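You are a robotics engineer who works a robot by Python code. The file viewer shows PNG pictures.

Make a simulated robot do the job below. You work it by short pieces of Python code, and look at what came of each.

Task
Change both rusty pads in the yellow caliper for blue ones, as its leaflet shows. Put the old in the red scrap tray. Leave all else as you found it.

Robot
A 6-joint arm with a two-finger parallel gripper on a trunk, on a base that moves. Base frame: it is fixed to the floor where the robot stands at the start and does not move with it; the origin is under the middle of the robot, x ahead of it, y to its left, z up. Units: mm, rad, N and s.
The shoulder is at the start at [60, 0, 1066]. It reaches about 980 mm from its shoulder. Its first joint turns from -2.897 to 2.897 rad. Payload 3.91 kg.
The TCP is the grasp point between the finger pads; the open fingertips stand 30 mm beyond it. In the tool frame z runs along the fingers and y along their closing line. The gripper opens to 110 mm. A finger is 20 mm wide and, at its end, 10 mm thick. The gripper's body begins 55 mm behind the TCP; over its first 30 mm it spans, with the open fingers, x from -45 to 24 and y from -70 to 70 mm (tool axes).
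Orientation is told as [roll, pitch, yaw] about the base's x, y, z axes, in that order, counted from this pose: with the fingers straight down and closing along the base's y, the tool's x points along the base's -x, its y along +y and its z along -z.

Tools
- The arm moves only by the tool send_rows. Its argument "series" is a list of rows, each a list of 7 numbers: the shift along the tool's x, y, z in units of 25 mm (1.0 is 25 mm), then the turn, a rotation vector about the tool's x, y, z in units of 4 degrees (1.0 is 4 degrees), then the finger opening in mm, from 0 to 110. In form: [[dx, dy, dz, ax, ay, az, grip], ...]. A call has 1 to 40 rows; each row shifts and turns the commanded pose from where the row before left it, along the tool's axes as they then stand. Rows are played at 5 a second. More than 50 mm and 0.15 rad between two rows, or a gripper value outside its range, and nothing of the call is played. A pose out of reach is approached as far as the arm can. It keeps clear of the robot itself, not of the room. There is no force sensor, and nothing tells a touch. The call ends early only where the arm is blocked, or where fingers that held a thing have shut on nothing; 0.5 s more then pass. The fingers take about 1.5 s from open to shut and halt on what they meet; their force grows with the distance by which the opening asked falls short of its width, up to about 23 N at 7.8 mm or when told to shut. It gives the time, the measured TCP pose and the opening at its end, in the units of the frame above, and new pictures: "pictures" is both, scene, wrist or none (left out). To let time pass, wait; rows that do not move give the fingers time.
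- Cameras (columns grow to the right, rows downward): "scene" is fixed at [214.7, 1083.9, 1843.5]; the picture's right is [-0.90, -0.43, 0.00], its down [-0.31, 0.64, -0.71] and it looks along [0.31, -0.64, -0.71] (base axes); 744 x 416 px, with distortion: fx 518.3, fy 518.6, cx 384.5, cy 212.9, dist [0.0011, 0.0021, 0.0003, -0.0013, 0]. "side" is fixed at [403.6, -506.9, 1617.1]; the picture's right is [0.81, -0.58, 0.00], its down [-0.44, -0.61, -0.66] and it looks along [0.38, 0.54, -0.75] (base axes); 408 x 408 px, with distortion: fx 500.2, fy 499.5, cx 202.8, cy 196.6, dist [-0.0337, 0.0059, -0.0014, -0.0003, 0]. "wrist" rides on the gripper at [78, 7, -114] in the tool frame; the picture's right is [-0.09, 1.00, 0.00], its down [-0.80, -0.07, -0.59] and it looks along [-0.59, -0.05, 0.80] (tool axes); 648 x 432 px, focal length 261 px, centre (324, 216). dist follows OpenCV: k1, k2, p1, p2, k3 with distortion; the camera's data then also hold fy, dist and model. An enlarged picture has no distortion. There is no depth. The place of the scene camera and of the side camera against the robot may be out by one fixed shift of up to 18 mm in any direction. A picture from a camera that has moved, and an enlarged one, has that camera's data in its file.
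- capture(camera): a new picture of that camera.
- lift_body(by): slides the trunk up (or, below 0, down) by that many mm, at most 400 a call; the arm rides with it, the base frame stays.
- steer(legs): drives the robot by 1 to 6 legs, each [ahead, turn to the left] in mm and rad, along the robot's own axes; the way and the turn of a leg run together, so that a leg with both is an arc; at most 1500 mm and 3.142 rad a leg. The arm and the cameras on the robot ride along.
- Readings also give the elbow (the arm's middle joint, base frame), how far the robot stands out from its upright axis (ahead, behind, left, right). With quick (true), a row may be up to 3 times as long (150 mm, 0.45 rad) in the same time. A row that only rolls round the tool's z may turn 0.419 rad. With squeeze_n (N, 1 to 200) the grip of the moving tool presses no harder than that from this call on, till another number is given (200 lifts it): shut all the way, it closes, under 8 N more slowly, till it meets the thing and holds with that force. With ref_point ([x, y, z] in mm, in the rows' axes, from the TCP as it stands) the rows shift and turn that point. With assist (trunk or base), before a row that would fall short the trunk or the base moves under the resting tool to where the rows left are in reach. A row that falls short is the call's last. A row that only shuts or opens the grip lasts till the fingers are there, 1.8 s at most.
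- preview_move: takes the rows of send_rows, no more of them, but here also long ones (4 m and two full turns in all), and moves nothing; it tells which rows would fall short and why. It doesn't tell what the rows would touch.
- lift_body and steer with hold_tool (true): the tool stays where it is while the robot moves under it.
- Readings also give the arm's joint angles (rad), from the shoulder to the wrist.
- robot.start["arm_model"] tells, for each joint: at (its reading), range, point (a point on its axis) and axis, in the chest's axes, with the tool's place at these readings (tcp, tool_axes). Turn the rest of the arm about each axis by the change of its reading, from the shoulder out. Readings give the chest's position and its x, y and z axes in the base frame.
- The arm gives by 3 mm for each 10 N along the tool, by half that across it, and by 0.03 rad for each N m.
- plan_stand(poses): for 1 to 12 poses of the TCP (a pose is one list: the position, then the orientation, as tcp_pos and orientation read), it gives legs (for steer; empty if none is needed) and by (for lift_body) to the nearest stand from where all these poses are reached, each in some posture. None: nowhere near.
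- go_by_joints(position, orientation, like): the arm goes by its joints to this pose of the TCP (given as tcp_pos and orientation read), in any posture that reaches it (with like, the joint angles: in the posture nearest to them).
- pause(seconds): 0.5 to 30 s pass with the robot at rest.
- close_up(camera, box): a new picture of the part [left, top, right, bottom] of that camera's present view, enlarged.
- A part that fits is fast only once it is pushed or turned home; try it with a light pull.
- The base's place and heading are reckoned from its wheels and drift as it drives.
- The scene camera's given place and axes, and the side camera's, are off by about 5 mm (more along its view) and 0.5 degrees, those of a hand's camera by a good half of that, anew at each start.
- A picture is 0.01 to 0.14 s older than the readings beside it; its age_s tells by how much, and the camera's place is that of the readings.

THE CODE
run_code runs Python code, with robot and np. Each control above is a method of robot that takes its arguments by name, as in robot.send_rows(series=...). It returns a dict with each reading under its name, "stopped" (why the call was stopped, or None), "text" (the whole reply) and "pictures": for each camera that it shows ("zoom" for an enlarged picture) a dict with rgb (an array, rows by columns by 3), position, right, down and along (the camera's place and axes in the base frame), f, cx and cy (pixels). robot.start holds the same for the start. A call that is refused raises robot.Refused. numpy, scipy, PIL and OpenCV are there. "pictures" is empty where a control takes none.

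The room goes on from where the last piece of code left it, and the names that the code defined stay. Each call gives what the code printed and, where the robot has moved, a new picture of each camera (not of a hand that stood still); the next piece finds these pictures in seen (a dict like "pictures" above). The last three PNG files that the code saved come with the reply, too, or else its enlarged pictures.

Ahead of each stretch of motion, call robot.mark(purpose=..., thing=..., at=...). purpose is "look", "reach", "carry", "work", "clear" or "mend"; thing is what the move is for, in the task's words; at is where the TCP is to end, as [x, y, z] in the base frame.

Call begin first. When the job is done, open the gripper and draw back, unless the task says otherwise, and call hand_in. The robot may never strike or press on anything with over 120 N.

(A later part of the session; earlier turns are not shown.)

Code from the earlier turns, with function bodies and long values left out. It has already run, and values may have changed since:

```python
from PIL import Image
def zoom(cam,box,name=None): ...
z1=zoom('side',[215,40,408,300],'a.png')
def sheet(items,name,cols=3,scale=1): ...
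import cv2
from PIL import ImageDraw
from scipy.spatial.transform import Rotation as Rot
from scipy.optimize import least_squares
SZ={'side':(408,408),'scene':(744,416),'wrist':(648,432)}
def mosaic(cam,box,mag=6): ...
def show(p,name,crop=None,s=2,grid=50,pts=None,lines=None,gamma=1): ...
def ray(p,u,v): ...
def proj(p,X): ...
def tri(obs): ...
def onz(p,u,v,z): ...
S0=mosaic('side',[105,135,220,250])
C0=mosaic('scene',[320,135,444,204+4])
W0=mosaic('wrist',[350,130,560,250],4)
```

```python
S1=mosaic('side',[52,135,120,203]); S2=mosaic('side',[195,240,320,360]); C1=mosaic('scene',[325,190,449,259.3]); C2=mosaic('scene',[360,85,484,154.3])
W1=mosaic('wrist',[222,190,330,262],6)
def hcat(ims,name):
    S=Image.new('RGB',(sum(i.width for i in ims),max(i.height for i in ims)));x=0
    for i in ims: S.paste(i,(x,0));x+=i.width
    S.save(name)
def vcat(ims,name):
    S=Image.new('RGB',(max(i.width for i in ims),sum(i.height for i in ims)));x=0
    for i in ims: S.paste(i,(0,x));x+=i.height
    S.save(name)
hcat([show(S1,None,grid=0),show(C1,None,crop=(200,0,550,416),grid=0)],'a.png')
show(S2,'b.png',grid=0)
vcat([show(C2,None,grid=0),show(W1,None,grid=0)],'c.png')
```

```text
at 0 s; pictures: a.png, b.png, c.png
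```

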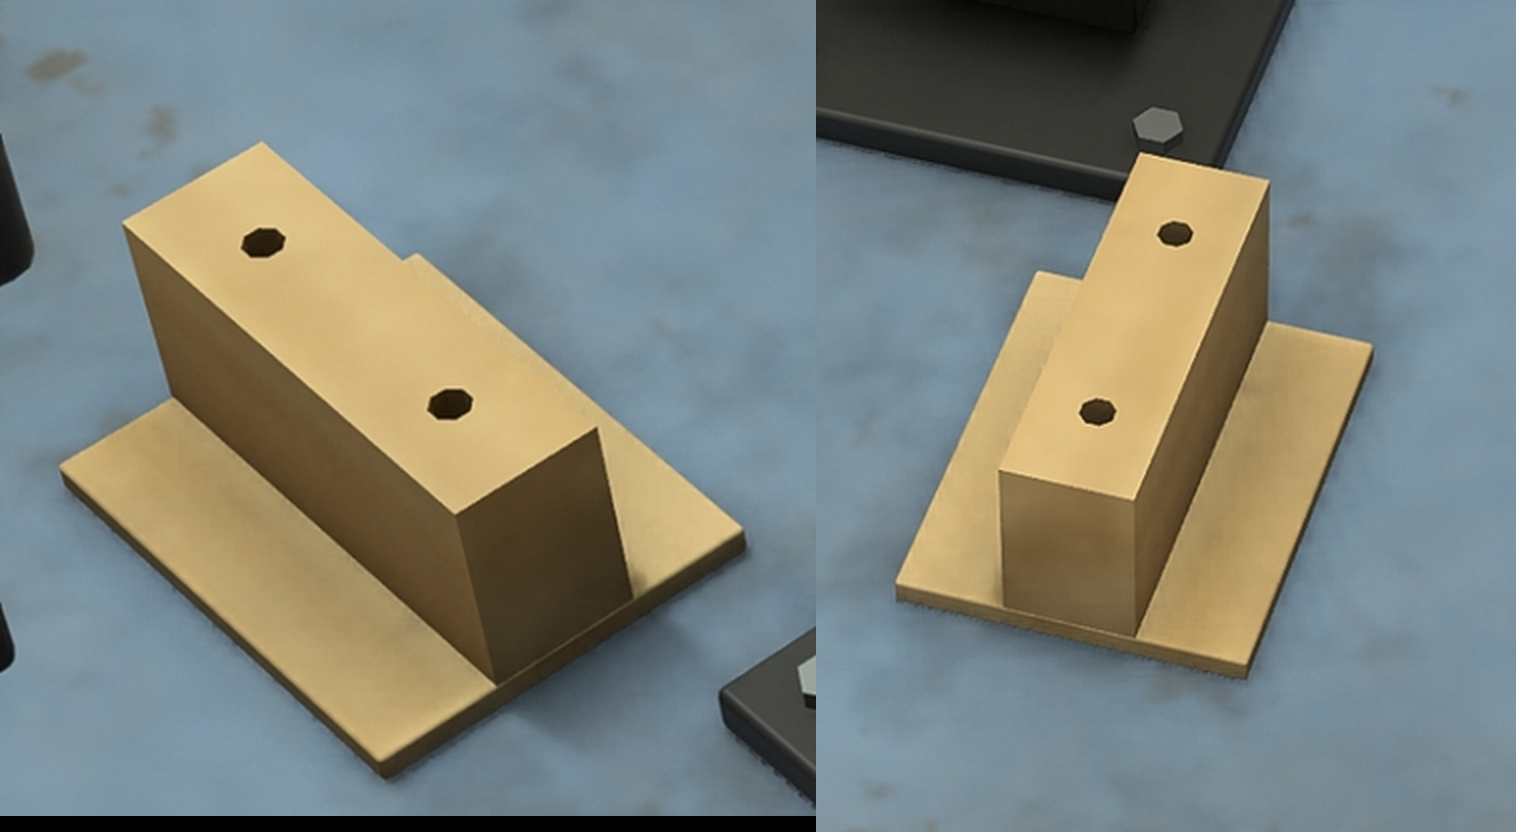

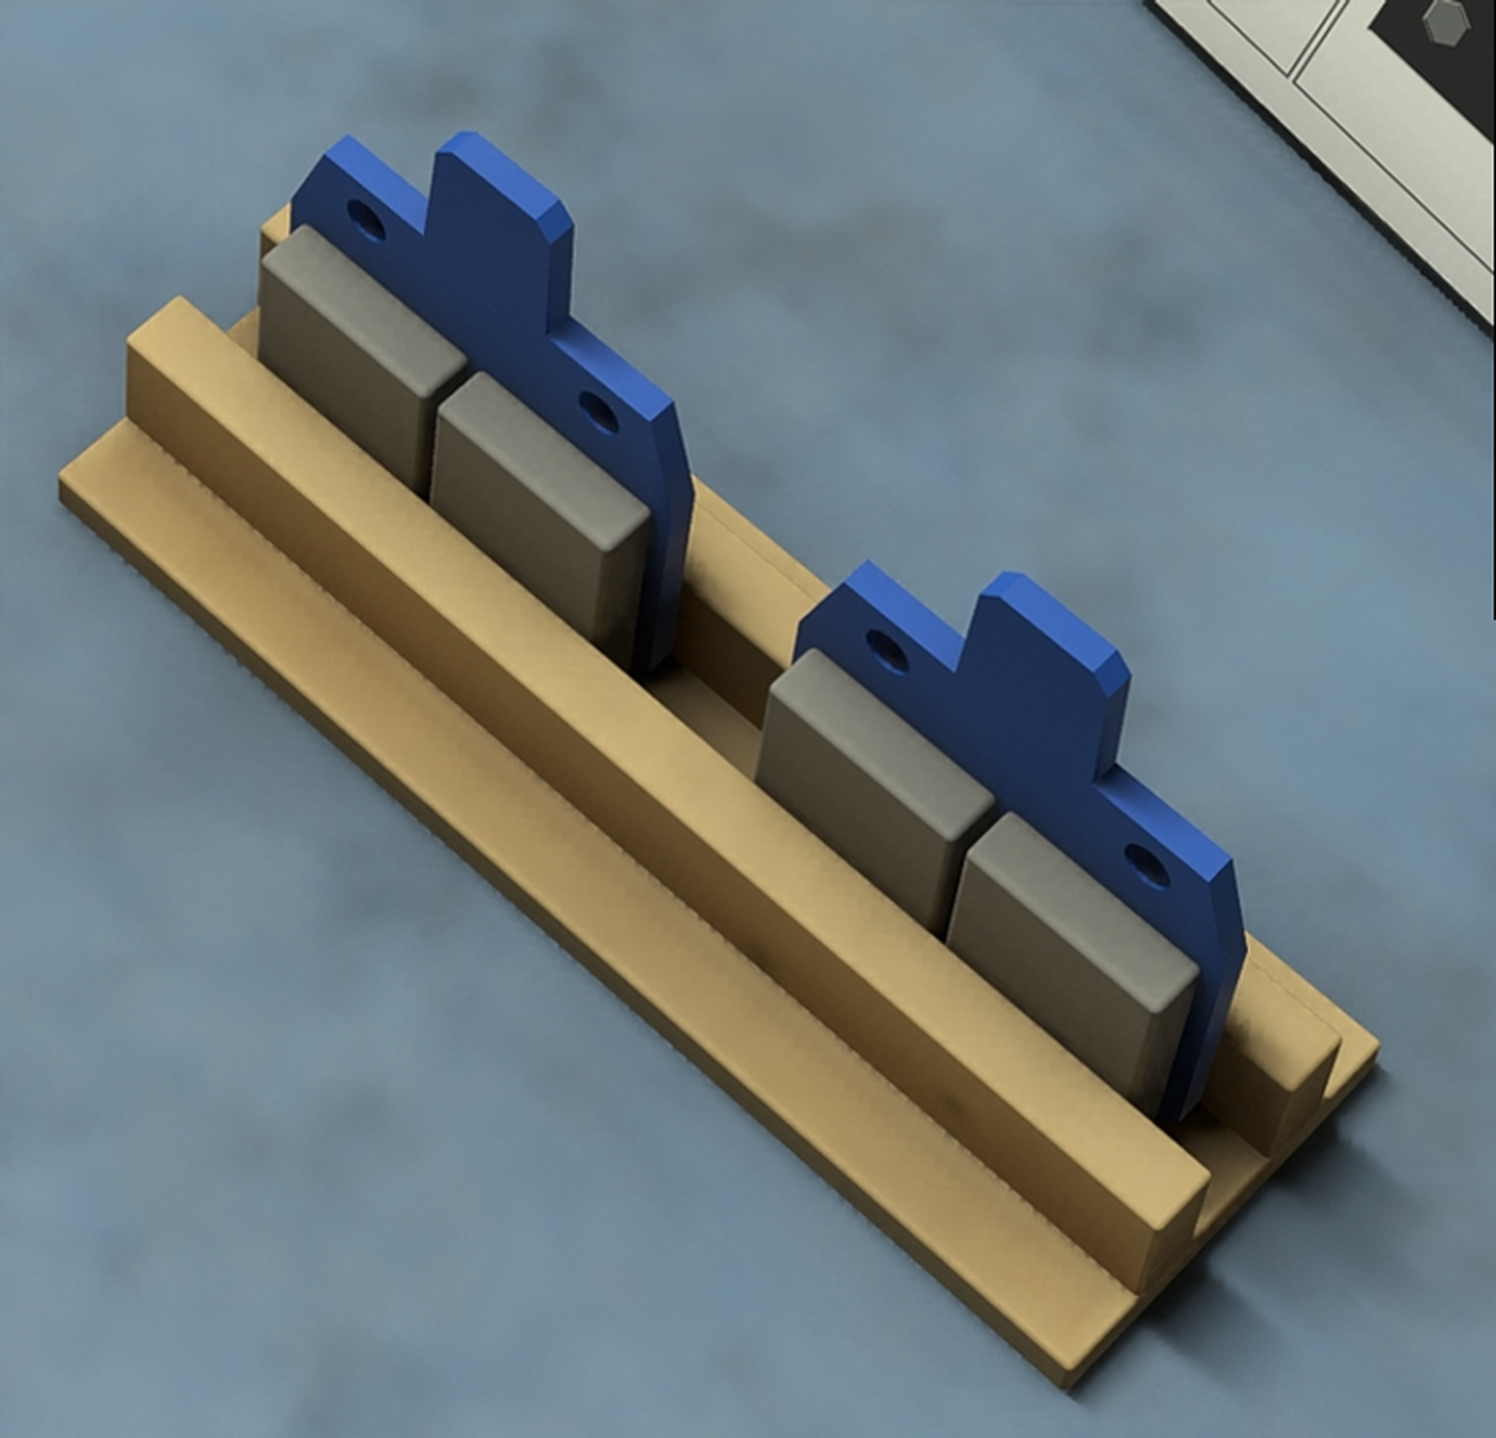

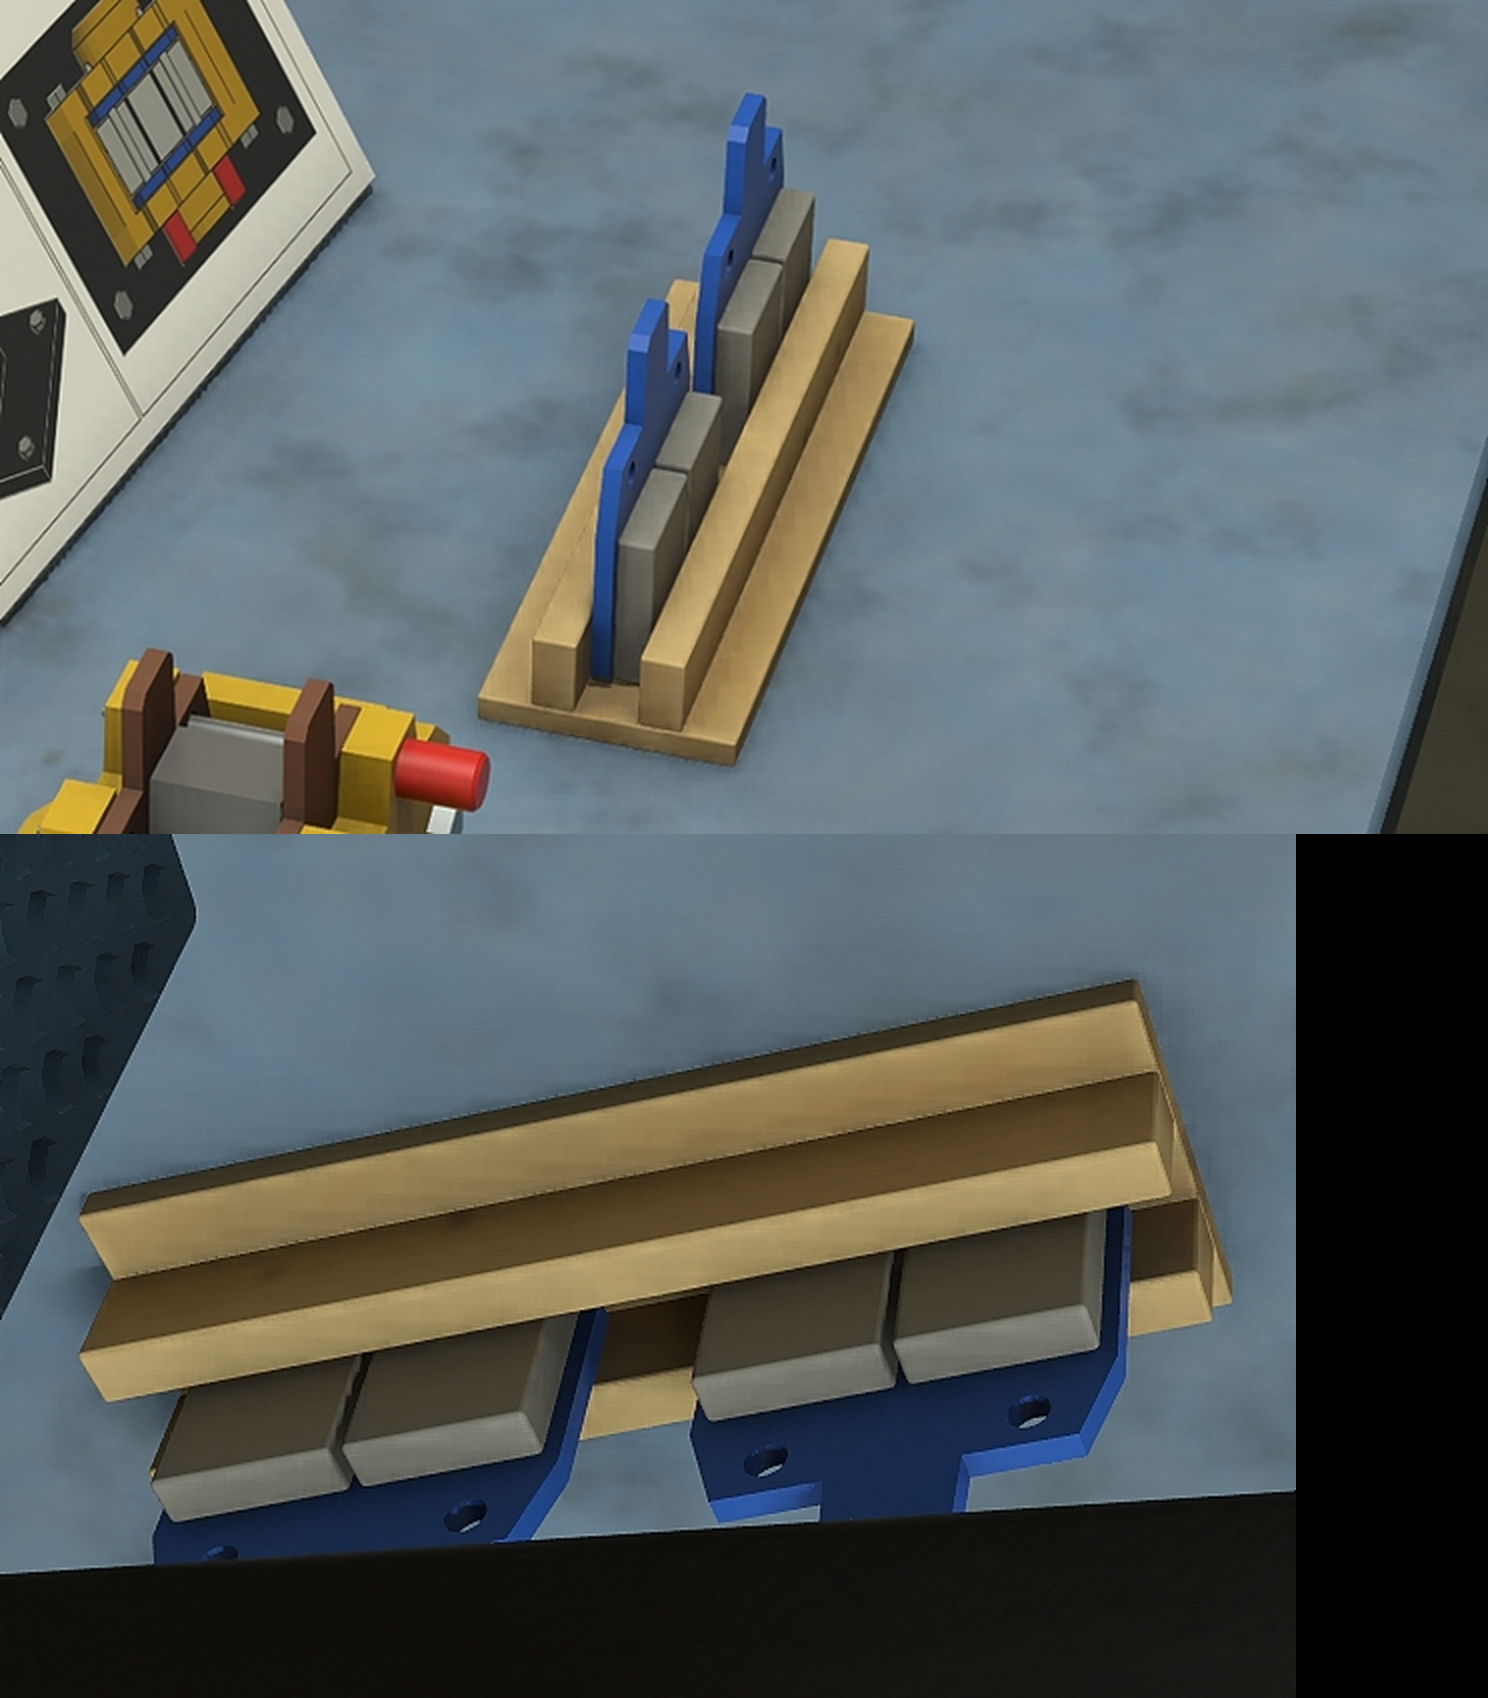

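```python
R0=np.diag([-1.,1,-1])
def o2R(o): return Rot.from_euler('xyz',o).as_matrix()@R0
def R2o(R): return Rot.from_matrix(R@R0.T).as_euler('xyz')
POSES={0:(np.array(robot.start['tcp_pos']),o2R(robot.start['orientation']))}
OBS=[]
def add(p,k,d,s=2,off=(0,0),crop=(0,0),sig=0.7):
    q={a:b for a,b in p.items() if a!='rgb'}
    for n,(x,y) in d.items():
        OBS.append((q,k,n,(x-off[0]+.5)/s-.5+crop[0],(y-off[1]+.5)/s-.5+crop[1],sig))
add(S0,0,dict(bNL=(195,675),bNR=(771,1166),bFR=(1167,871),NRnl=(522,460),NRfl=(583,419),NRfr=(659,479),NRnr=(598,520),NLnl=(337,309),NLfr=(467,328),NLnr=(407,366),FRnl=(799,280),FRfl=(855,241),FRfr=(932,297),FRnr=(875,336),FLnl=(608,134),FLfl=(663,99),spfl=(664,217),spfr=(749,280),pinR0=(470,592),pinL0=(278,436)))
add(C0,0,dict(bNL=(801,783),bFL=(434,706),bNR=(982,380),NLfl=(762,274),NLnl=(813,283),NLnr=(835,234),NLfr=(784,226),NRfl=(822,149),NRnl=(873,156),NRnr=(895,113),NRfr=(843,106),FLfl=(520,224),FLnl=(571,233),FLnr=(595,187),FLfr=(545,179),spfl=(632,177),spfr=(659,126),pinL0=(904,305),pinR0=(963,180)))
add(W0,0,dict(bNR=(196,609),bFR=(236,864),pinR0=(511,809),Knr=(1088,381),Knl=(1590,282),Kfl=(1556,403),Kfr=(1074,496),hR=(1186,419),hL=(1461,365)))
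add(S1,0,dict(Knl=(123,222),Kfl=(262,141),Kfr=(597,427),Knr=(456,515),hL=(263,242),hR=(450,404),KBnl=(171,397),KBnr=(496,684)))
add(C1,0,dict(Kfl=(1000,470),Knl=(1134,500),Knr=(1269,180),Kfr=(1141,153),hL=(1097,411),hR=(1175,234),KBnl=(1136,637),KBnr=(1267,321)),off=(816,0),crop=(200,0))
add(W0,0,dict(KBnr=(997,293),KBnl=(1459,198)))
add(S2,0,dict(Al=(366,220),Ar=(599,412),Bl=(887,651),Br=(1146,865),Rnl=(59,476),Rnr=(1068,1371)))
add(C2,0,dict(Al=(632,472),Ar=(678,371),Bl=(730,260),Br=(773,166),Rnl=(738,745),Rnr=(914,320)))
add(W1,0,dict(Al=(1029,1411),Ar=(766,1459),Bl=(465,1515),Rnl=(1137,1001),Rnr=(80,1217)),off=(0,834))
from scipy.sparse import lil_matrix
CAL={'side':np.zeros(6),'scene':np.zeros(6),'wrist':np.zeros(6)}; DP={}; PT={}
def fix(p,k=None,cal=None,dp=None):
    cal=CAL if cal is None else cal; dp=DP if dp is None else dp
    c=cal[p['cam']]; A=np.stack([p['right'],p['down'],p['along']],1)
    u,_,vt=np.linalg.svd(A); A=u@vt
    q=dict(p)
    if p['cam']=='wrist':
        pos=p['position']+A@c[:3]; A=A@cv2.Rodrigues(c[3:]*1e-3)[0]
        if k in dp:
            d=dp[k]; Rr=cv2.Rodrigues(d[3:]*1e-3)[0]; t=POSES[k][0]; pos=t+d[:3]+Rr@(pos-t); A=Rr@A
    else:
        pos=p['position']+c[:3]; A=A@cv2.Rodrigues(c[3:]*1e-3)[0]
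    q.update(position=pos,right=A[:,0],down=A[:,1],along=A[:,2]); return q
def tpose(k,dp=None):
    dp=DP if dp is None else dp
    t,R=POSES[k][:2]
    if k in dp: return t+dp[k][:3],cv2.Rodrigues(dp[k][3:]*1e-3)[0]@R
    return t,R
LEVEL=[['bNL','bNR','bFR','bFL'],[a+b for a in('NL','NR','FL','FR') for b in('nl','nr','fl','fr')],['Knl','Knr','Kfl','Kfr','hL','hR'],['Al','Ar','Bl','Br'],['Rnl','Rnr'],['KBnl','KBnr']]
EXTRA=[]
def wp(n,k,pt,dp):
    if n.startswith('T'):
        t,R=tpose(k,dp); X=pt[n].copy()
        if n[1] in '+-': X[1]+=(1 if n[1]=='+' else -1)*POSES[k][2]/2
        return t+R@X
    return pt[n]
def BA(verbose=True,sp=0.5,sr=1.5):
    names=sorted({o[2] for o in OBS}); ks=sorted({o[1] for o in OBS})
    for n in names:
        if n not in PT:
            ob=[(fix(o[0],o[1]),o[3],o[4]) for o in OBS if o[2]==n]
            if n.startswith('T'): PT[n]=np.array([0.,0,30])
            else: PT[n]=tri(ob)[0] if len({tuple(o[0]['position']) for o in ob})>1 else onz(*ob[0],950)
    x0=np.concatenate([CAL['side'],CAL['scene'],CAL['wrist']]+[DP.get(k,np.zeros(6)) for k in ks]+[PT[n] for n in names])
    def un(x):
        cal={'side':x[:6],'scene':x[6:12],'wrist':x[12:18]}; dp={k:x[18+6*i:24+6*i] for i,k in enumerate(ks)}; b=18+6*len(ks)
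        return cal,dp,{n:x[b+3*i:b+3*i+3] for i,n in enumerate(names)}
    groups={}
    for i,o in enumerate(OBS): groups.setdefault(id(o[0]),[]).append(i)
    UV=np.array([o[3:5] for o in OBS]); SG=np.array([o[5] for o in OBS])
    def res(x):
        cal,dp,pt=un(x); r=np.zeros((len(OBS),2))
        for g in groups.values():
            q=fix(OBS[g[0]][0],OBS[g[0]][1],cal,dp)
            r[g]=(proj(q,np.array([wp(OBS[i][2],OBS[i][1],pt,dp) for i in g]))-UV[g])/SG[g,None]
        pr=[(cal['side'][:3]+cal['scene'][:3])/2/10,(cal['side'][:3]-cal['scene'][:3])/7,cal['side'][3:]/8,cal['scene'][3:]/8,cal['wrist'][:3]/3,cal['wrist'][3:]/5]
        for k in ks: pr+=[dp[k][:3]/sp,dp[k][3:]/sr]
        for L in LEVEL:
            z=np.array([pt[n][2] for n in L if n in pt]); pr.append((z-z.mean())/0.1)
        for e in EXTRA: pr.append(np.atleast_1d(e(pt)))
        return np.concatenate([r.ravel()]+pr)
    s=least_squares(res,x0,loss='soft_l1',f_scale=2,max_nfev=25)
    cal,dp,pt=un(s.x); CAL.update(cal); DP.update(dp); PT.update(pt)
    r=res(s.x)[:2*len(OBS)].reshape(-1,2)
    if verbose:
        print('rms',np.sqrt((r**2).mean())); print(CAL); print({k:v for k,v in DP.items()})
        for o,e in zip(OBS,r):
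            if np.linalg.norm(e)>2.5: print('bad',o[0]['cam'],o[1],o[2],e)
POSES[0]=POSES[0]+(110.,)
BA()
for n in PT: print(n,PT[n])
G0=mosaic('side',[0,185,68,260]); G1=mosaic('scene',[450,35,574,104.3]); G2=mosaic('wrist',[130,140,540,270],3)
hcat([show(G0,None,grid=0,gamma=0.6),show(G1,None,crop=(150,0,500,416),grid=0,gamma=0.6)],'a.png'); show(G2,'b.png',s=1.3,grid=0,gamma=0.6)
```

```text
rms 8.842329660811718
{'side': array([-1.05,  0.61, -2.49,  0.41, -0.55,  0.43]), 'scene': array([ 3.77, -7.78, -5.9 , -2.02, -2.69,  0.04]), 'wrist': array([ -4.96,   1.46, -13.03,  -1.44,  -1.78,  -2.17])}
{0: array([-0.56, -0.12,  3.82, -1.16, -0.72,  0.48])}
bad side 0 bNL [-0.3  -4.36]
bad side 0 FRnl [-0.09 -2.5 ]
bad side 0 FRfl [-0.09 -3.43]
bad scene 0 bNL [ 2.74 -8.36]
bad scene 0 bFL [  0.51 105.  ]
bad scene 0 bNR [ 3.73 -9.78]
bad scene 0 NLfl [  0.19 -20.9 ]
bad scene 0 NRfl [-0.8   2.69]
bad scene 0 NRnl [-0.51  4.45]
bad scene 0 NRnr [-0.76  2.73]
bad scene 0 FLfl [1.61 2.96]
bad scene 0 FLnl [0.46 3.24]
bad scene 0 FLnr [  0.12 -22.67]
bad scene 0 FLfr [  0.1  -22.83]
bad wrist 0 bNR [0.26 2.96]
bad wrist 0 bFR [-2.42  3.58]
bad scene 0 Al [ 1.42 -2.61]
bad scene 0 Br [-1.26  3.7 ]
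bad scene 0 Rnl [-0.35 -7.43]
bad scene 0 Rnr [-2.55  0.44]
Al [ 713.03 -138.23  908.04]
Ar [ 719.83 -182.77  908.09]
Bl [ 727.7  -235.02  908.13]
Br [ 734.39 -279.26  908.18]
FLfl [748.28 116.29 962.7 ]
FLfr [757.01  88.25 962.92]
FLnl [736.72 114.6  962.82]
FLnr [745.42  85.97 962.89]
FRfl [755.65  72.61 962.7 ]
FRfr [758.22  54.93 962.71]
FRnl [743.59  70.19 962.7 ]
FRnr [746.16  52.77 962.72]
KBnl [603.65 283.1  843.11]
KBnr [618.77 185.35 843.14]
Kfl [633.11 287.89 886.42]
Kfr [648.04 189.54 886.48]
Knl [604.04 283.29 886.4 ]
Knr [618.95 184.87 886.46]
NLfl [697.28  98.28 962.71]
NLfr [695.74  90.38 962.56]
NLnl [681.36 105.52 962.36]
NLnr [683.98  88.52 962.81]
NRfl [699.7   62.88 962.85]
NRfr [702.44  45.72 962.82]
NRnl [687.72  60.95 962.86]
NRnr [690.38  43.69 962.85]
Rnl [ 672.83 -117.99  850.65]
Rnr [ 702.3  -310.43  850.8 ]
bFL [706.51 242.05 895.53]
bFR [770.58  10.47 858.55]
bNL [663.78 145.66 854.95]
bNR [684.97  -1.56 856.77]
hL [621.94 263.95 886.43]
hR [630.24 208.93 886.46]
pinL0 [663.75  94.73 954.62]
pinR0 [670.5   48.79 955.46]
spfl [732.78  91.74 964.84]
spfr [735.89  72.24 964.74]
at 0 s; pictures: a.png, b.png
```

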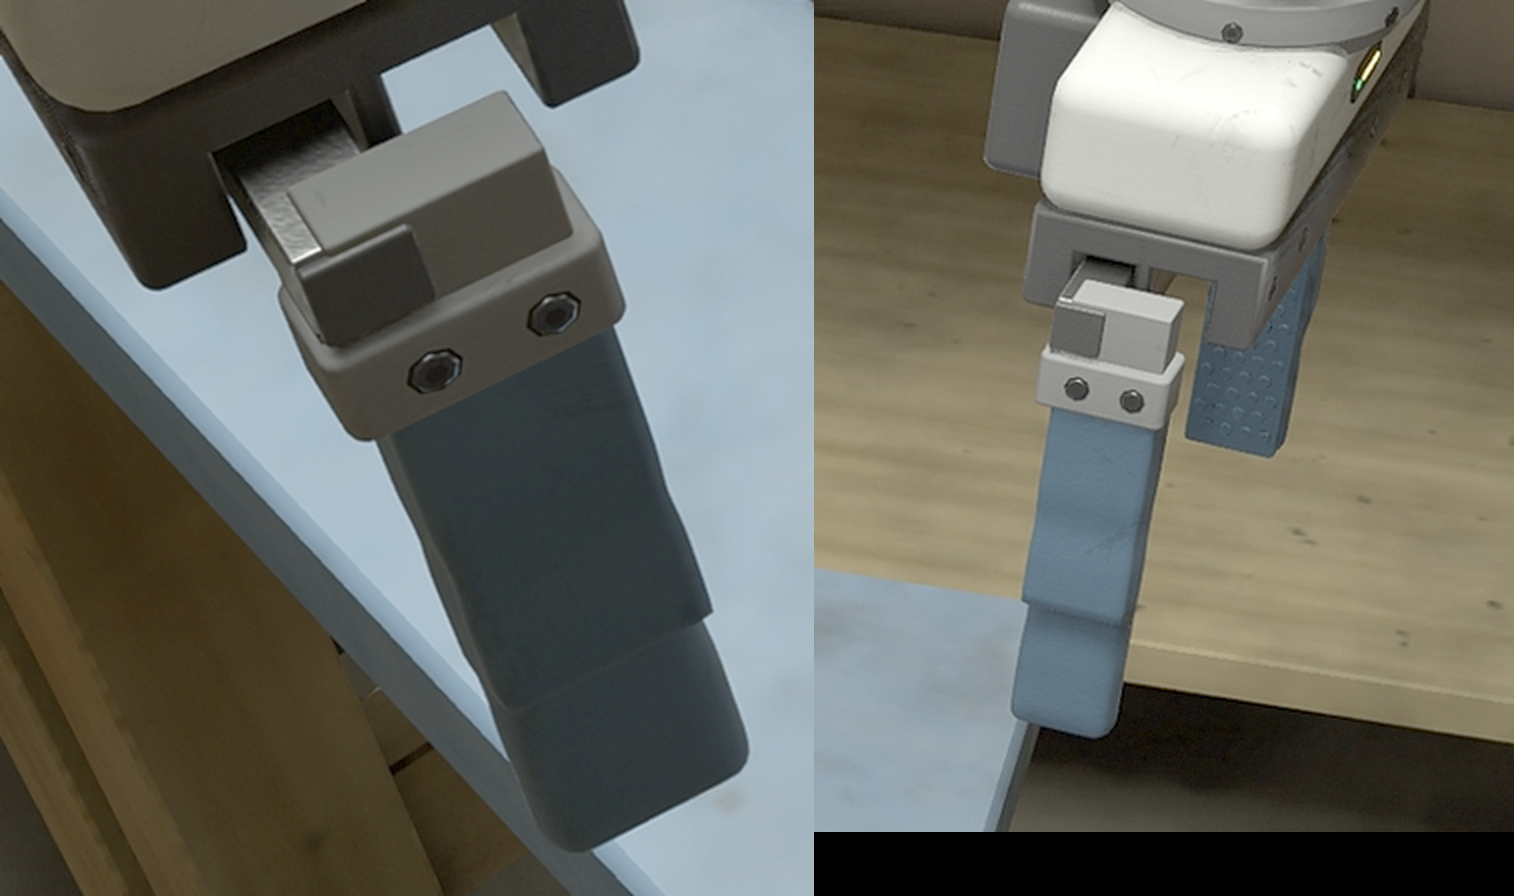

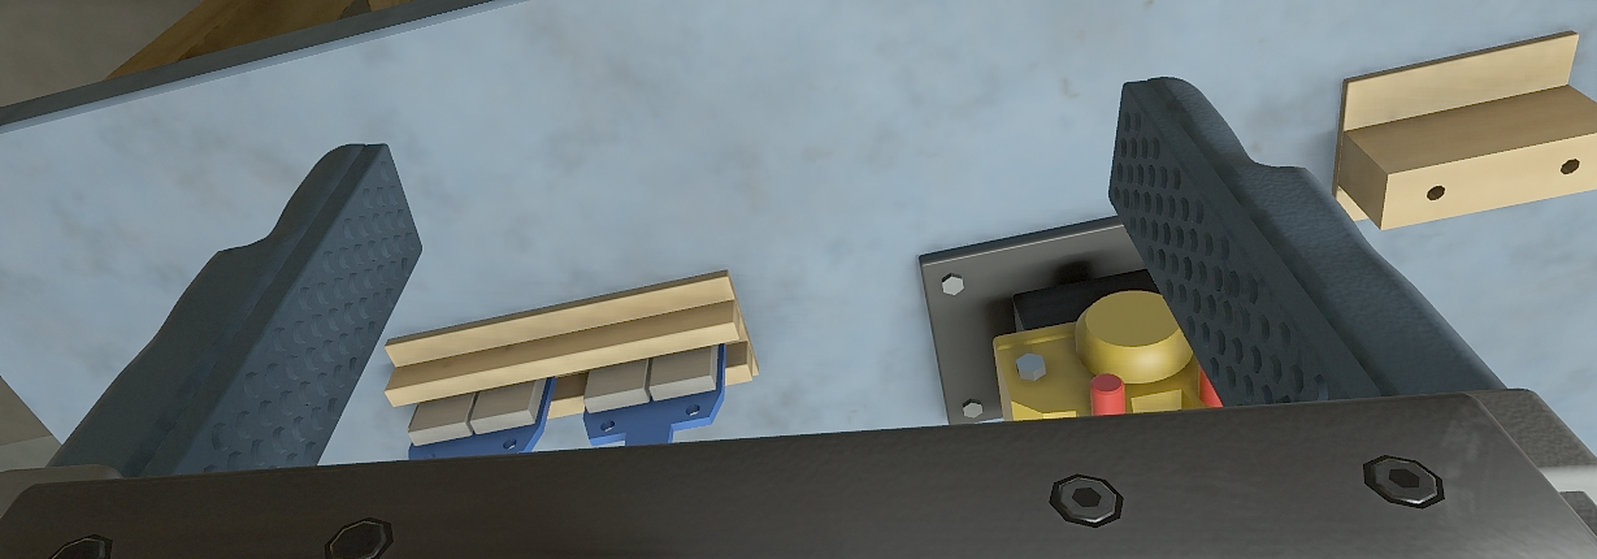

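```python
add(G2,0,{'T+tp':(1124,82),'T+tm':(1108.5,198),'T-tp':(387,143),'T-tm':(423.5,248)},s=1.3,sig=1.0)
add(G0,0,{'T-sp':(435,371),'T-sm':(553,313)})
add(G1,0,{'T+sm':(1076,388),'T+sp':(1131,401),'T-tm':(1184,441),'T-tp':(1275,459)},off=(814,0),crop=(150,0))
print(G0['rgb'].shape)
def fing(pt):
    r=[]
    for a,sx in(('p',1),('m',-1)):
        for b in '+-':
            r+=list((pt['T'+b+'t'+a]*[sx,1 if b=='+' else -1,1]-pt['T+tp'])/0.1)
            r+=list((pt['T'+b+'s'+a]*[sx,1 if b=='+' else -1,1]-pt['T+sp'])/0.05)
    r+=list((pt['T+tp']-[10,0,30])/0.5)
    return np.array(r)
EXTRA[:]=[fing]
for k in CAL: CAL[k]=np.zeros(6)
DP.clear(); PT.clear()
PT['bFL']=onz(C0,217,353,855)
for a,sx in(('p',1),('m',-1)):
    for b,sy in(('+',1),('-',-1)):
        PT['T'+b+'t'+a]=np.array([10.*sx,0,30]); PT['T'+b+'s'+a]=np.array([6.*sx,20*sy,-45])
def lsq(res,x0,it=8):
    x=x0.copy()
    for i in range(it):
        r=res(x); J=np.empty((len(r),len(x)))
        for j in range(len(x)):
            y=x.copy(); y[j]+=1e-3; J[:,j]=(res(y)-r)/1e-3
        w=np.ones(len(r)) if i<2 else 1/np.sqrt(np.maximum(1,np.abs(r)/2))
        dx=np.linalg.solve((J*w[:,None]**2).T@J+1e-6*np.eye(len(x)),-(J*w[:,None]**2).T@r); x+=dx
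        if i>2 and np.abs(dx).max()<0.02: break
    class S: pass
    s=S(); s.x=x; global COV; COV=np.linalg.inv(J.T@J+1e-6*np.eye(len(x))); return s
least_squares_sp=least_squares
least_squares=lambda res,x0,**k: lsq(res,x0)
BA()
print(np.sqrt(np.diag(COV))[:30])
for n in sorted(PT): print(n,PT[n])
```

```text
(448, 407, 3)
rms 0.5054670773632475
{'side': array([ 8.29, -4.81, -6.4 , -1.37,  1.81, -0.87]), 'scene': array([ 10.86,  -7.75,  -5.88, -11.59,  -9.06,  -2.9 ]), 'wrist': array([-0.18,  2.71,  2.86, -3.99, -4.01, -0.8 ])}
{0: array([-0.02,  0.02,  0.02, -0.91,  0.3 , -0.06])}
[1.44 1.84 2.68 2.02 2.37 1.9  3.18 4.56 3.69 1.57 2.26 2.29 0.42 0.55 0.94 2.69 2.26 1.56 0.5  0.5  0.5  1.33 1.43 1.4  1.58 1.03 1.74 1.61 1.13
 1.75]
Al [ 731.25 -136.83  885.38]
Ar [ 738.3  -182.31  885.38]
Bl [ 746.48 -235.68  885.37]
Br [ 753.52 -280.98  885.41]
FLfl [764.88 120.24 945.65]
FLfr [767.6  103.2  945.63]
FLnl [753.09 118.24 945.67]
FLnr [756.03 100.78 945.63]
FRfl [771.87  74.56 945.63]
FRfr [774.73  56.97 945.63]
FRnl [759.76  72.35 945.63]
FRnr [762.59  54.98 945.63]
KBnl [617.73 287.78 824.81]
KBnr [633.18 189.48 824.77]
Kfl [647.45 292.54 868.74]
Kfr [662.69 193.68 868.73]
Knl [618.04 287.84 868.74]
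Knr [633.22 188.96 868.72]
NLfl [708.22 111.83 945.63]
NLfr [711.51  93.91 945.58]
NLnl [696.94 109.27 945.61]
NLnr [699.58  91.99 945.62]
NRfl [715.68  66.06 945.65]
NRfr [718.48  48.76 945.58]
NRnl [703.52  63.93 945.69]
NRnr [706.26  46.63 945.63]
Rnl [ 690.48 -116.14  826.16]
Rnr [ 720.84 -312.99  826.18]
T+sm [ -5.47  18.06 -50.38]
T+sp [  5.46  18.06 -50.38]
T+tm [-9.83  1.01 29.96]
T+tp [ 9.83  1.01 29.97]
T-sm [ -5.46 -18.05 -50.39]
T-sp [  5.46 -18.06 -50.37]
T-tm [-9.81 -0.99 30.01]
T-tp [ 9.83 -1.05 29.92]
bFL [768.39 165.09 832.8 ]
bFR [791.07  15.98 832.8 ]
bNL [679.5  150.71 832.8 ]
bNR [702.34   2.62 832.8 ]
hL [636.16 268.46 868.76]
hR [644.62 213.17 868.73]
pinL0 [679.1   98.35 936.95]
pinR0 [686.11  52.37 937.1 ]
spfl [749.31  95.5  947.11]
spfr [752.6   75.85 946.82]
at 0 s; pictures: none, as the robot has not moved
```

```python
def calframe():
    global CO,CA,CB,CR,CYAW
    d=(PT['bNL']-PT['bNR'])+(PT['bFL']-PT['bFR'])+(PT['NLnl']-PT['NRnr'])+(PT['FLfl']-PT['FRfr'])
    e=(PT['bFR']-PT['bNR'])+(PT['bFL']-PT['bNL'])+(PT['FRfr']-PT['NRnr'])+(PT['FLfl']-PT['NLnl'])
    v=np.array([d[1]+e[0],-d[0]+e[1]]); CYAW=np.arctan2(v[1],v[0])
    CR=Rot.from_euler('z',CYAW).as_matrix(); CA,CB=CR[:,0],CR[:,1]
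    CO=np.mean([PT[n] for n in('NLnl','FRfr','NRnr','FLfl','NRnl','NLnr','FRfl','FLfr','NRfr','FLnl')],0)
calframe(); print(CO,np.degrees(CYAW))
def toC(X): return (np.asarray(X)-CO)@CR
def frC(a,b=None,z=None): return CO+np.asarray(a if b is None else [a,b,z],float)@CR.T
def onp(p,k,x,y,axis,val,s=2,off=(0,0),crop=(0,0)):
    o,d=ray(fix(p,k),(x-off[0]+.5)/s-.5+crop[0],(y-off[1]+.5)/s-.5+crop[1]); o=toC(o); d=d@CR
    return o+d*(val-o[axis])/d[axis]
for n in sorted(PT):
    if n[0]!='T': print(n,toC(PT[n]),end='; ')
print()
def t2(*a):
    X,e=tri([(fix(p,0),(x+.5)/2-.5,(y+.5)/2-.5) for p,x,y in a]); return toC(X),np.round(e,1)
print('near tab top far,+y',t2((S0,507,219),(C0,768,107)),'near,+y',t2((S0,483,233),(C0,789,110)),'near -y',t2((S0,550,284),(C0,810,82)),'far -y',t2((S0,573,268),(C0,788,79)))
print('far tab top far,+y',t2((S0,693,99),(C0,608,77)),'near,+y',t2((S0,671,112),(C0,629,80)),'near -y',t2((S0,739,164),(C0,649,50)),'far -y',t2((S0,762,150),(C0,627,47)))
print('blue A tab top far,+y',t2((S2,477,133),(C2,630,333)),'near,+y',t2((S2,456,153),(C2,650,336)),'near -y',t2((S2,538,221),(C2,666,300)),'far -y',t2((S2,560,201),(C2,646,298)))
print('blue B tab top far,+y',t2((S2,1023,574),(C2,730,123)),'near,+y',t2((S2,1001,596),(C2,749,126)),'near -y',t2((S2,1095,673),(C2,765,95)),'far -y',t2((S2,1117,651),(C2,746,93)))
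print('lining A top near +y',t2((S2,262,261),(C2,654,548)),'near -y',t2((S2,609,555),(C2,722,397)))
print('rail near top near +y',t2((S2,127,340),(C2,686,665)),'far +y',t2((S2,180,294),(C2,640,658)))
print('rail far top near +y',t2((S2,260,230),(C2,576,645)))
a=toC(PT['Al'])[0]
for nm,x,y in[('sh+',327,153),('tabroot+',424,235),('tabroot-',547,336),('sh-',654,422),('cham-',674,514),('bot-',649,673),('cham+',291,201),('lin top -',651,514),('lin top+',305,224),('tab cham',553,242)]: print(nm,onp(S2,0,x,y,0,a))
print('caliper near face')
for nm,x,y in[('notch',428,451),('lug foot',623,601),('sh',686,656),('sh2',742,751),('bot',755,905)]: print(nm,onp(S0,0,x,y,0,-34.6))
print('boss',t2((S0,407,688),(C0,925,381),(W0,568,678)))
print('boss top',onp(S0,0,420,494,0,-40))
print('far pad inner face')
for nm,x,y in[('sh-',848,359),('tabroot-',763,292),('sh+',584,155),('flange',790,402),('flange2',864,457),('flange+',561,227)]: print(nm,onp(S0,0,x,y,0,16.5),onp(S0,0,x,y,0,15.5))
print('end wall top inner',onp(S0,0,702,571,0,-22.5),onp(S0,0,908,427,0,22.5))
# finger profile
q=fix(W0,0); t,R=tpose(0)
for x,y in[(548,192),(630,181),(690,205),(750,275),(808,352),(860,365),(918,368),(1050,530),(1140,610),(1330,820)]:
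    o,d=ray(q,x/2,y/2); o=(o-t)@R; d=d@R; print((o+d*(10-o[0])/d[0])-[0,55,0],end=' ')
```

```text
[735.7   83.38 945.63] 8.77082712861752
Al [ -37.97 -216.96  -60.25]; Ar [ -37.94 -262.98  -60.25]; Bl [ -37.99 -316.97  -60.26]; Br [ -37.94 -362.81  -60.22]; FLfl [34.47 31.98  0.01]; FLfr [34.55 14.73 -0.  ]; FLnl [22.5  31.81  0.04]; FLnr [22.75 14.1  -0.  ]; FRfl [ 34.4  -14.23  -0.  ]; FRfr [ 34.55 -32.06  -0.  ]; FRnl [ 22.11 -14.57  -0.  ]; FRnr [ 22.25 -32.17  -0.  ]; KBnl [ -85.42  220.   -120.83]; KBnr [ -85.14  120.5  -120.86]; Kfl [-55.32 220.18 -76.89]; Kfr [-55.34 120.15 -76.91]; Knl [-85.1  220.02 -76.89]; Knr [-85.18 119.98 -76.91]; NLfl [-22.81  32.31  -0.  ]; NLfr [-22.3   14.09  -0.05]; NLnl [-34.35  31.5   -0.03]; NLnr [-34.38  14.02  -0.01]; NRfl [-22.43 -14.06   0.02]; NRfr [-22.29 -31.59  -0.06]; NRnl [-34.76 -14.32   0.06]; NRnr [-34.69 -31.83  -0.  ]; Rnl [ -75.11 -190.29 -119.48]; Rnr [ -75.13 -389.47 -119.46]; bFL [  44.77   75.77 -112.84]; bFR [  44.45  -75.05 -112.84]; bNL [ -45.27   75.12 -112.83]; bNR [ -45.28  -74.73 -112.84]; hL [-70.15 198.1  -76.88]; hR [-70.21 142.16 -76.9 ]; pinL0 [-53.65  23.42  -8.68]; pinR0 [-53.73 -23.08  -8.54]; spfl [15.3   9.9   1.47]; spfr [ 15.56 -10.02   1.18]; 
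near tab top far,+y (array([-16.89,   6.52,  25.8 ]), array([0.8, 0.8])) near,+y (array([-21.76,   6.47,  26.09]), array([0.7, 0.7])) near -y (array([-21.48,  -7.71,  24.02]), array([0.2, 0.2])) far -y (array([-16.49,  -7.37,  23.89]), array([0.1, 0.1]))
far tab top far,+y (array([21.04,  6.72, 25.87]), array([0.5, 0.5])) near,+y (array([16.23,  6.59, 26.15]), array([0.4, 0.4])) near -y (array([16.79, -8.04, 24.07]), array([0.1, 0.1])) far -y (array([21.86, -7.88, 23.77]), array([0., 0.]))
blue A tab top far,+y (array([ -32.29, -231.84,  -28.52]), array([0.1, 0.1])) near,+y (array([ -37.25, -232.16,  -28.46]), array([0.2, 0.2])) near -y (array([ -37.34, -248.17,  -28.16]), array([0.1, 0.1])) far -y (array([ -32.27, -247.89,  -28.51]), array([0.2, 0.2]))
blue B tab top far,+y (array([ -32.46, -331.9 ,  -28.12]), array([0.1, 0.1])) near,+y (array([ -37.44, -332.04,  -28.04]), array([0.1, 0.1])) near -y (array([ -37.58, -348.13,  -28.23]), array([0.2, 0.2])) far -y (array([ -32.54, -347.97,  -28.58]), array([0., 0.]))
lining A top near +y (array([ -47.4 , -205.3 ,  -73.76]), array([0.1, 0.1])) near -y (array([ -47.32, -274.83,  -74.14]), array([0.1, 0.1]))
rail near top near +y (array([ -60.75, -190.4 ,  -97.27]), array([0.2, 0.2])) far +y (array([ -48.79, -190.  ,  -97.58]), array([0., 0.]))
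rail far top near +y (array([ -31.64, -190.33,  -97.58]), array([0.1, 0.1]))
sh+ [ -37.97 -208.68  -51.76]
tabroot+ [ -37.97 -228.21  -52.27]
tabroot- [ -37.97 -252.35  -52.2 ]
sh- [ -37.97 -272.79  -51.7 ]
cham- [ -37.97 -278.38  -69.7 ]
bot- [ -37.97 -277.97 -114.94]
cham+ [ -37.97 -202.06  -71.06]
lin top - [ -37.97 -274.42  -74.35]
lin top+ [ -37.97 -205.09  -73.93]
tab cham [ -37.97 -251.63  -29.12]
caliper near face
notch [-34.6   11.09 -16.86]
lug foot [-34.6  -35.95 -15.16]
sh [-34.6  -50.51 -16.24]
sh2 [-34.6  -62.39 -28.61]
bot [-34.6  -62.58 -65.59]
boss (array([-52.03,   0.31, -50.31]), array([0.3, 0.1, 0.3]))
boss top [-40.     6.96 -19.62]
far pad inner face
sh- [ 16.5  -32.13  -1.09] [ 15.5  -33.32   0.47]
tabroot- [ 16.5  -12.27  -0.42] [ 15.5  -13.5    1.14]
sh+ [16.5  30.91  0.07] [15.5  29.58  1.62]
flange [ 16.5  -17.17 -21.64] [ 15.5  -18.39 -20.03]
flange2 [ 16.5  -34.73 -21.27] [ 15.5  -35.91 -19.66]
flange+ [ 16.5   39.1  -21.66] [ 15.5   37.75 -20.05]
end wall top inner [-22.5  -40.72 -13.82] [ 22.5  -38.79 -15.77]
[10.    1.12 29.66] [10.    7.17 30.4 ] [10.    9.83 25.65] [10.    9.95 14.36] [10.    9.6   3.52] [10.   11.92  1.44] [10.   14.99  0.55] [ 10.    14.28 -17.69] [ 10.    15.13 -25.38] [ 10.    15.1  -41.81]
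at 0 s; pictures: none, as the robot has not moved
```

```python
AM=robot.start['arm_model']; LAST=robot.start
def FK(q,chest=None):
    chest=np.array(LAST['chest position']) if chest is None else chest
    R=np.eye(3); t=np.zeros(3)
    for i in range(7):
        ax=np.array(AM['axis'][i]); 
        if not ax.any(): continue
        Ri=cv2.Rodrigues(ax/np.linalg.norm(ax)*(q[i]-AM['at'][i]))[0]; p=np.array(AM['point'][i])
        t=t+R@(p-Ri@p); R=R@Ri
    return chest+t+R@np.array(AM['tcp']),R@np.array(AM['tool_axes']).T
def rv(R): return Rot.from_matrix(R).as_rotvec()
IDX=[0,1,3,4,5,6]
def IK(p,R,q0):
    def f(x):
        q=np.zeros(7); q[IDX]=x; a,B=FK(q); return np.r_[a-p,300*rv(B@R.T)]
    s=least_squares_sp(f,np.array(q0,float)[IDX]); q=np.zeros(7); q[IDX]=s.x; return q,np.linalg.norm(s.fun)
def TR(pitch=0,yaw=0,roll=0):
    # pitch: degrees the fingers swing forward from straight down; in the caliper's axes
    return CR@Rot.from_euler('z',yaw,degrees=True).as_matrix()@Rot.from_euler('x',roll,degrees=True).as_matrix()@Rot.from_euler('y',-pitch,degrees=True).as_matrix()@R0
TIP=np.array([0,0,30.])
def pose(c,R,ref=TIP): return frC(c)-R@ref,R
CMD=[np.array(robot.start['tcp_pos']),o2R(robot.start['orientation']),110.]
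def torows(path):
    p,R=CMD[0],CMD[1]; rows=[]
    for p2,R2,g in path:
        rows.append([float(v) for v in np.r_[R.T@(p2-p)/25,np.degrees(rv(R.T@R2))/4,g]]); p,R=p2,R2
    return rows
def bez(P,n=200):
    P=[np.array(p,float) for p in P]; s=np.linspace(0,1,n)[:,None]; from math import comb
    m=len(P)-1; return sum(comb(m,i)*s**i*(1-s)**(m-i)*P[i] for i in range(m+1))
def seg(a,b,via=(),ref=TIP,n=120,rs=(0,1),gs=(0,1)):
    # dense path from a to b (p,R,g); the ref point runs on a Bezier curve with control points via (caliper frame)
    P=bez([a[0]+a[1]@ref]+[frC(v) for v in via]+[b[0]+b[1]@ref],n); w=rv(b[1]@a[1].T); out=[]
    for s,x in zip(np.linspace(0,1,n),P):
        u=np.clip((s-rs[0])/(rs[1]-rs[0]),0,1); v=np.clip((s-gs[0])/(gs[1]-gs[0]),0,1)
        R=cv2.Rodrigues(w*u)[0]@a[1]; out.append((x-R@ref,R,a[2]+(b[2]-a[2])*v))
    return out
def pitch_of(R): z=R[:,2]@CR; return np.arctan2(z[0],-z[2])
def segj(a,b,qa,qb,via=(),ref=TIP,n=100,rs=(0,1),gs=(0,1)):
    # as seg, but the forearm roll and hand roll are blended, so that the wrist goes straight through its stretched posture
    P=bez([a[0]+a[1]@ref]+[frC(v) for v in via]+[b[0]+b[1]@ref],n); out=[]; x=qa[[0,1,3,5]].copy(); pa,pb=pitch_of(a[1]),pitch_of(b[1])
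    for s,X in zip(np.linspace(0,1,n),P):
        u=np.clip((s-rs[0])/(rs[1]-rs[0]),0,1); v=np.clip((s-gs[0])/(gs[1]-gs[0]),0,1); q=qa+(qb-qa)*u
        def f(x):
            q[[0,1,3,5]]=x; p,R=FK(q); return np.r_[p+R@ref-X,300*(pitch_of(R)-pa-(pb-pa)*u)]
        x=least_squares_sp(f,x).x; q[[0,1,3,5]]=x; p,R=FK(q); out.append((p,R,a[2]+(b[2]-a[2])*v))
    out[0]=tuple(a); out[-1]=tuple(b); return out
def timed(parts,acc=0.3,wmax=0.125):
    # parts: list of (dense path, mm per row); gives rows with smooth speed
    D=[];V=[]
    for d,v in parts:
        d=d if not D else d[1:]; D+=d; V+=[v]*len(d)
    ds=[];vm=[]
    for i in range(1,len(D)):
        l=np.linalg.norm(D[i][0]-D[i-1][0]); r=np.linalg.norm(rv(D[i][1]@D[i-1][1].T))
        s=max(np.hypot(l/40,r/0.14),1e-7); ds.append(s); vm.append(s/max(l/V[i],r/wmax,1e-7))
    ds=np.array(ds); v=np.r_[0,np.minimum(vm[:-1],vm[1:]),0]
    for i in range(1,len(v)): v[i]=min(v[i],np.sqrt(v[i-1]**2+2*acc*ds[i-1]))
    for i in range(len(v)-2,-1,-1): v[i]=min(v[i],np.sqrt(v[i+1]**2+2*acc*ds[i]))
    T=np.r_[0,np.cumsum(2*ds/(v[1:]+v[:-1]))]; n=int(np.ceil(T[-1])); out=[]
    for t in np.linspace(0,T[-1],n+1)[1:]:
        f=np.interp(t,T,np.arange(len(D))); i=min(int(f),len(D)-2); u=f-i
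        out.append((D[i][0]*(1-u)+D[i+1][0]*u,cv2.Rodrigues(rv(D[i+1][1]@D[i][1].T)*u)[0]@D[i][1],D[i][2]*(1-u)+D[i+1][2]*u))
    return out
def check(path,ref=TIP,pv=True):
    q=np.array(LAST['joint angles'])
    for p,R,g in path:
        q,e=IK(p,R,q); print(toC(p+R@ref).round(0),round(np.degrees(pitch_of(R))),round(g),q,round(e,1))
    if pv: print(robot.preview_move(series=torows(path)[:40])['text'])
K=0; LOG=[]
def note(r):
    global LAST,K
    LAST=r; K+=1; POSES[K]=(np.array(r['tcp_pos']),o2R(r['orientation']),r['width']); LOG.append((K,CMD[0].copy(),CMD[1].copy(),r['joint angles']))
    t,R,w=POSES[K]
    print('K',K,'t',r['time'],'stopped',r['stopped'],'tipC',toC(t+R@TIP),'w',w,'| read-cmd',(t-CMD[0])@CR,'mrad',1e3*rv(R@CMD[1].T)@CR,'q',r['joint angles'],'chest',r['chest position'],r['robot x, y, heading'])
def run(path,**kw):
    for i in range(0,len(path),40):
        part=path[i:i+40]; r=robot.send_rows(series=torows(part),**kw); CMD[:]=list(part[-1]); note(r)
        if r['stopped']: print(r['text']); break
    return r
def grip(g,**kw): return run([(CMD[0],CMD[1],float(g))],**kw)
def mark(purpose,thing,p): robot.mark(purpose=purpose,thing=thing,at=[float(v) for v in p])
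# boss outline and table edge
th=np.linspace(0,2*np.pi,40); L=[]
def circ(a,b,z,r): return frC(np.c_[np.full(40,a),b+r*np.cos(th),z+r*np.sin(th)])
def poly(p,k,X): uv=proj(fix(p,k),X); return list(zip(uv[:-1],uv[1:]))
cs=[circ(-52.3,0,-50.3,21),circ(-47.5,0,-50.3,25),circ(-34.5,0,-50.3,25),circ(-53.7,-23,-8.5,7),circ(-34.5,-23,-8.5,7),circ(-53.7,23,-8.5,7),circ(16.5,-23,-8.5,3),circ(16.5,23,-8.5,3)]
show(S0,'a.png',grid=0,lines=sum([poly(S0,0,c) for c in cs],[])); show(C0,'b.png',grid=0,lines=sum([poly(C0,0,c) for c in cs],[]))
sc=dict(robot.start['pictures']['scene']); sc['cam']='scene'
for x,y in[(492,86),(398,408)]: print('edge',onp(sc,0,x,y,2,-125,s=1))
for x,y in[(280,267),(371,295),(337,368),(236,333)]: print('tray',onp(sc,0,x,y,2,-95,s=1))
print('tray foot',onp(sc,0,335,377,2,-125,s=1))
for x,y in[(330,171),(391,100)]: print('leaflet foot',onp(sc,0,x,y,2,-125,s=1))
RP=TR(75); b=pose([-66,23,-8.5+29*np.tan(np.radians(15))],RP)+(28.,)
qa=np.array(LAST['joint angles']); qa,_=IK(CMD[0],CMD[1],qa); qb,e=IK(b[0],b[1],[-0.1,0.5,0,2.3,0,-1,0]); print(qb,e)
path=timed([(segj(CMD,b,qa,qb,via=[(-190,-40,130),(-130,23,16)],rs=(0,0.92),gs=(0.1,0.8)),35)]); check(path)
```

```text
edge [-228.18 -610.8  -125.  ]
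edge [-240.33  626.39 -125.  ]
tray [127.28 389.94 -95.  ]
tray [-108.92  402.27  -95.  ]
tray [-99.85 595.83 -95.  ]
tray [139.57 584.35 -95.  ]
tray foot [ -95.53  602.08 -125.  ]
leaflet foot [ 157.25   -5.67 -125.  ]
leaflet foot [  93.14 -418.44 -125.  ]
[-0.16  0.66  0.    2.28  0.01 -1.1  -0.  ] 7.018901849949361e-14
[-288. -118.  186.] 1 110 [ 0.19  0.04  0.    1.9   0.    1.19 -0.19] 0.0
[-280. -111.  181.] 3 110 [ 0.17  0.03  0.    1.92  0.    1.13 -0.19] 0.0
[-265.  -99.  171.] 7 110 [ 0.13  0.02  0.    1.96  0.    1.03 -0.18] 0.0
[-246.  -83.  157.] 13 103 [ 0.08  0.02  0.    2.02  0.    0.87 -0.16] 0.0
[-224.  -65.  138.] 20 93 [ 0.04  0.03  0.    2.09  0.    0.67 -0.14] 0.0
[-203.  -48.  118.] 27 83 [-0.01  0.05  0.    2.17  0.    0.46 -0.13] 0.0
[-183.  -32.   98.] 34 73 [-0.05  0.08  0.    2.23  0.    0.23 -0.11] 0.0
[-164.  -18.   78.] 41 63 [-0.08  0.14  0.    2.29  0.   -0.   -0.09] 0.0
[-146.   -6.   59.] 48 53 [-0.1   0.22  0.    2.34  0.   -0.25 -0.07] 0.0
[-129.    5.   41.] 55 43 [-0.12  0.31  0.    2.36  0.   -0.49 -0.05] 0.0
[-112.   13.   26.] 62 33 [-0.14  0.42  0.    2.37  0.   -0.73 -0.03] 0.0
[-96.  19.  14.] 69 28 [-0.15  0.53  0.    2.36  0.   -0.94 -0.02] 0.0
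[-84.  21.   7.] 74 28 [-0.16  0.61  0.    2.33  0.01 -1.08 -0.  ] 0.0
[-72.  23.   1.] 75 28 [-0.16  0.65  0.    2.3   0.01 -1.11 -0.  ] 0.0
[-66.  23.  -1.] 75 28 [-0.16  0.66  0.    2.28  0.01 -1.1  -0.  ] 0.0
every row is in reach
at 0 s; pictures: scene, wrist, side, a.png, b.png
```

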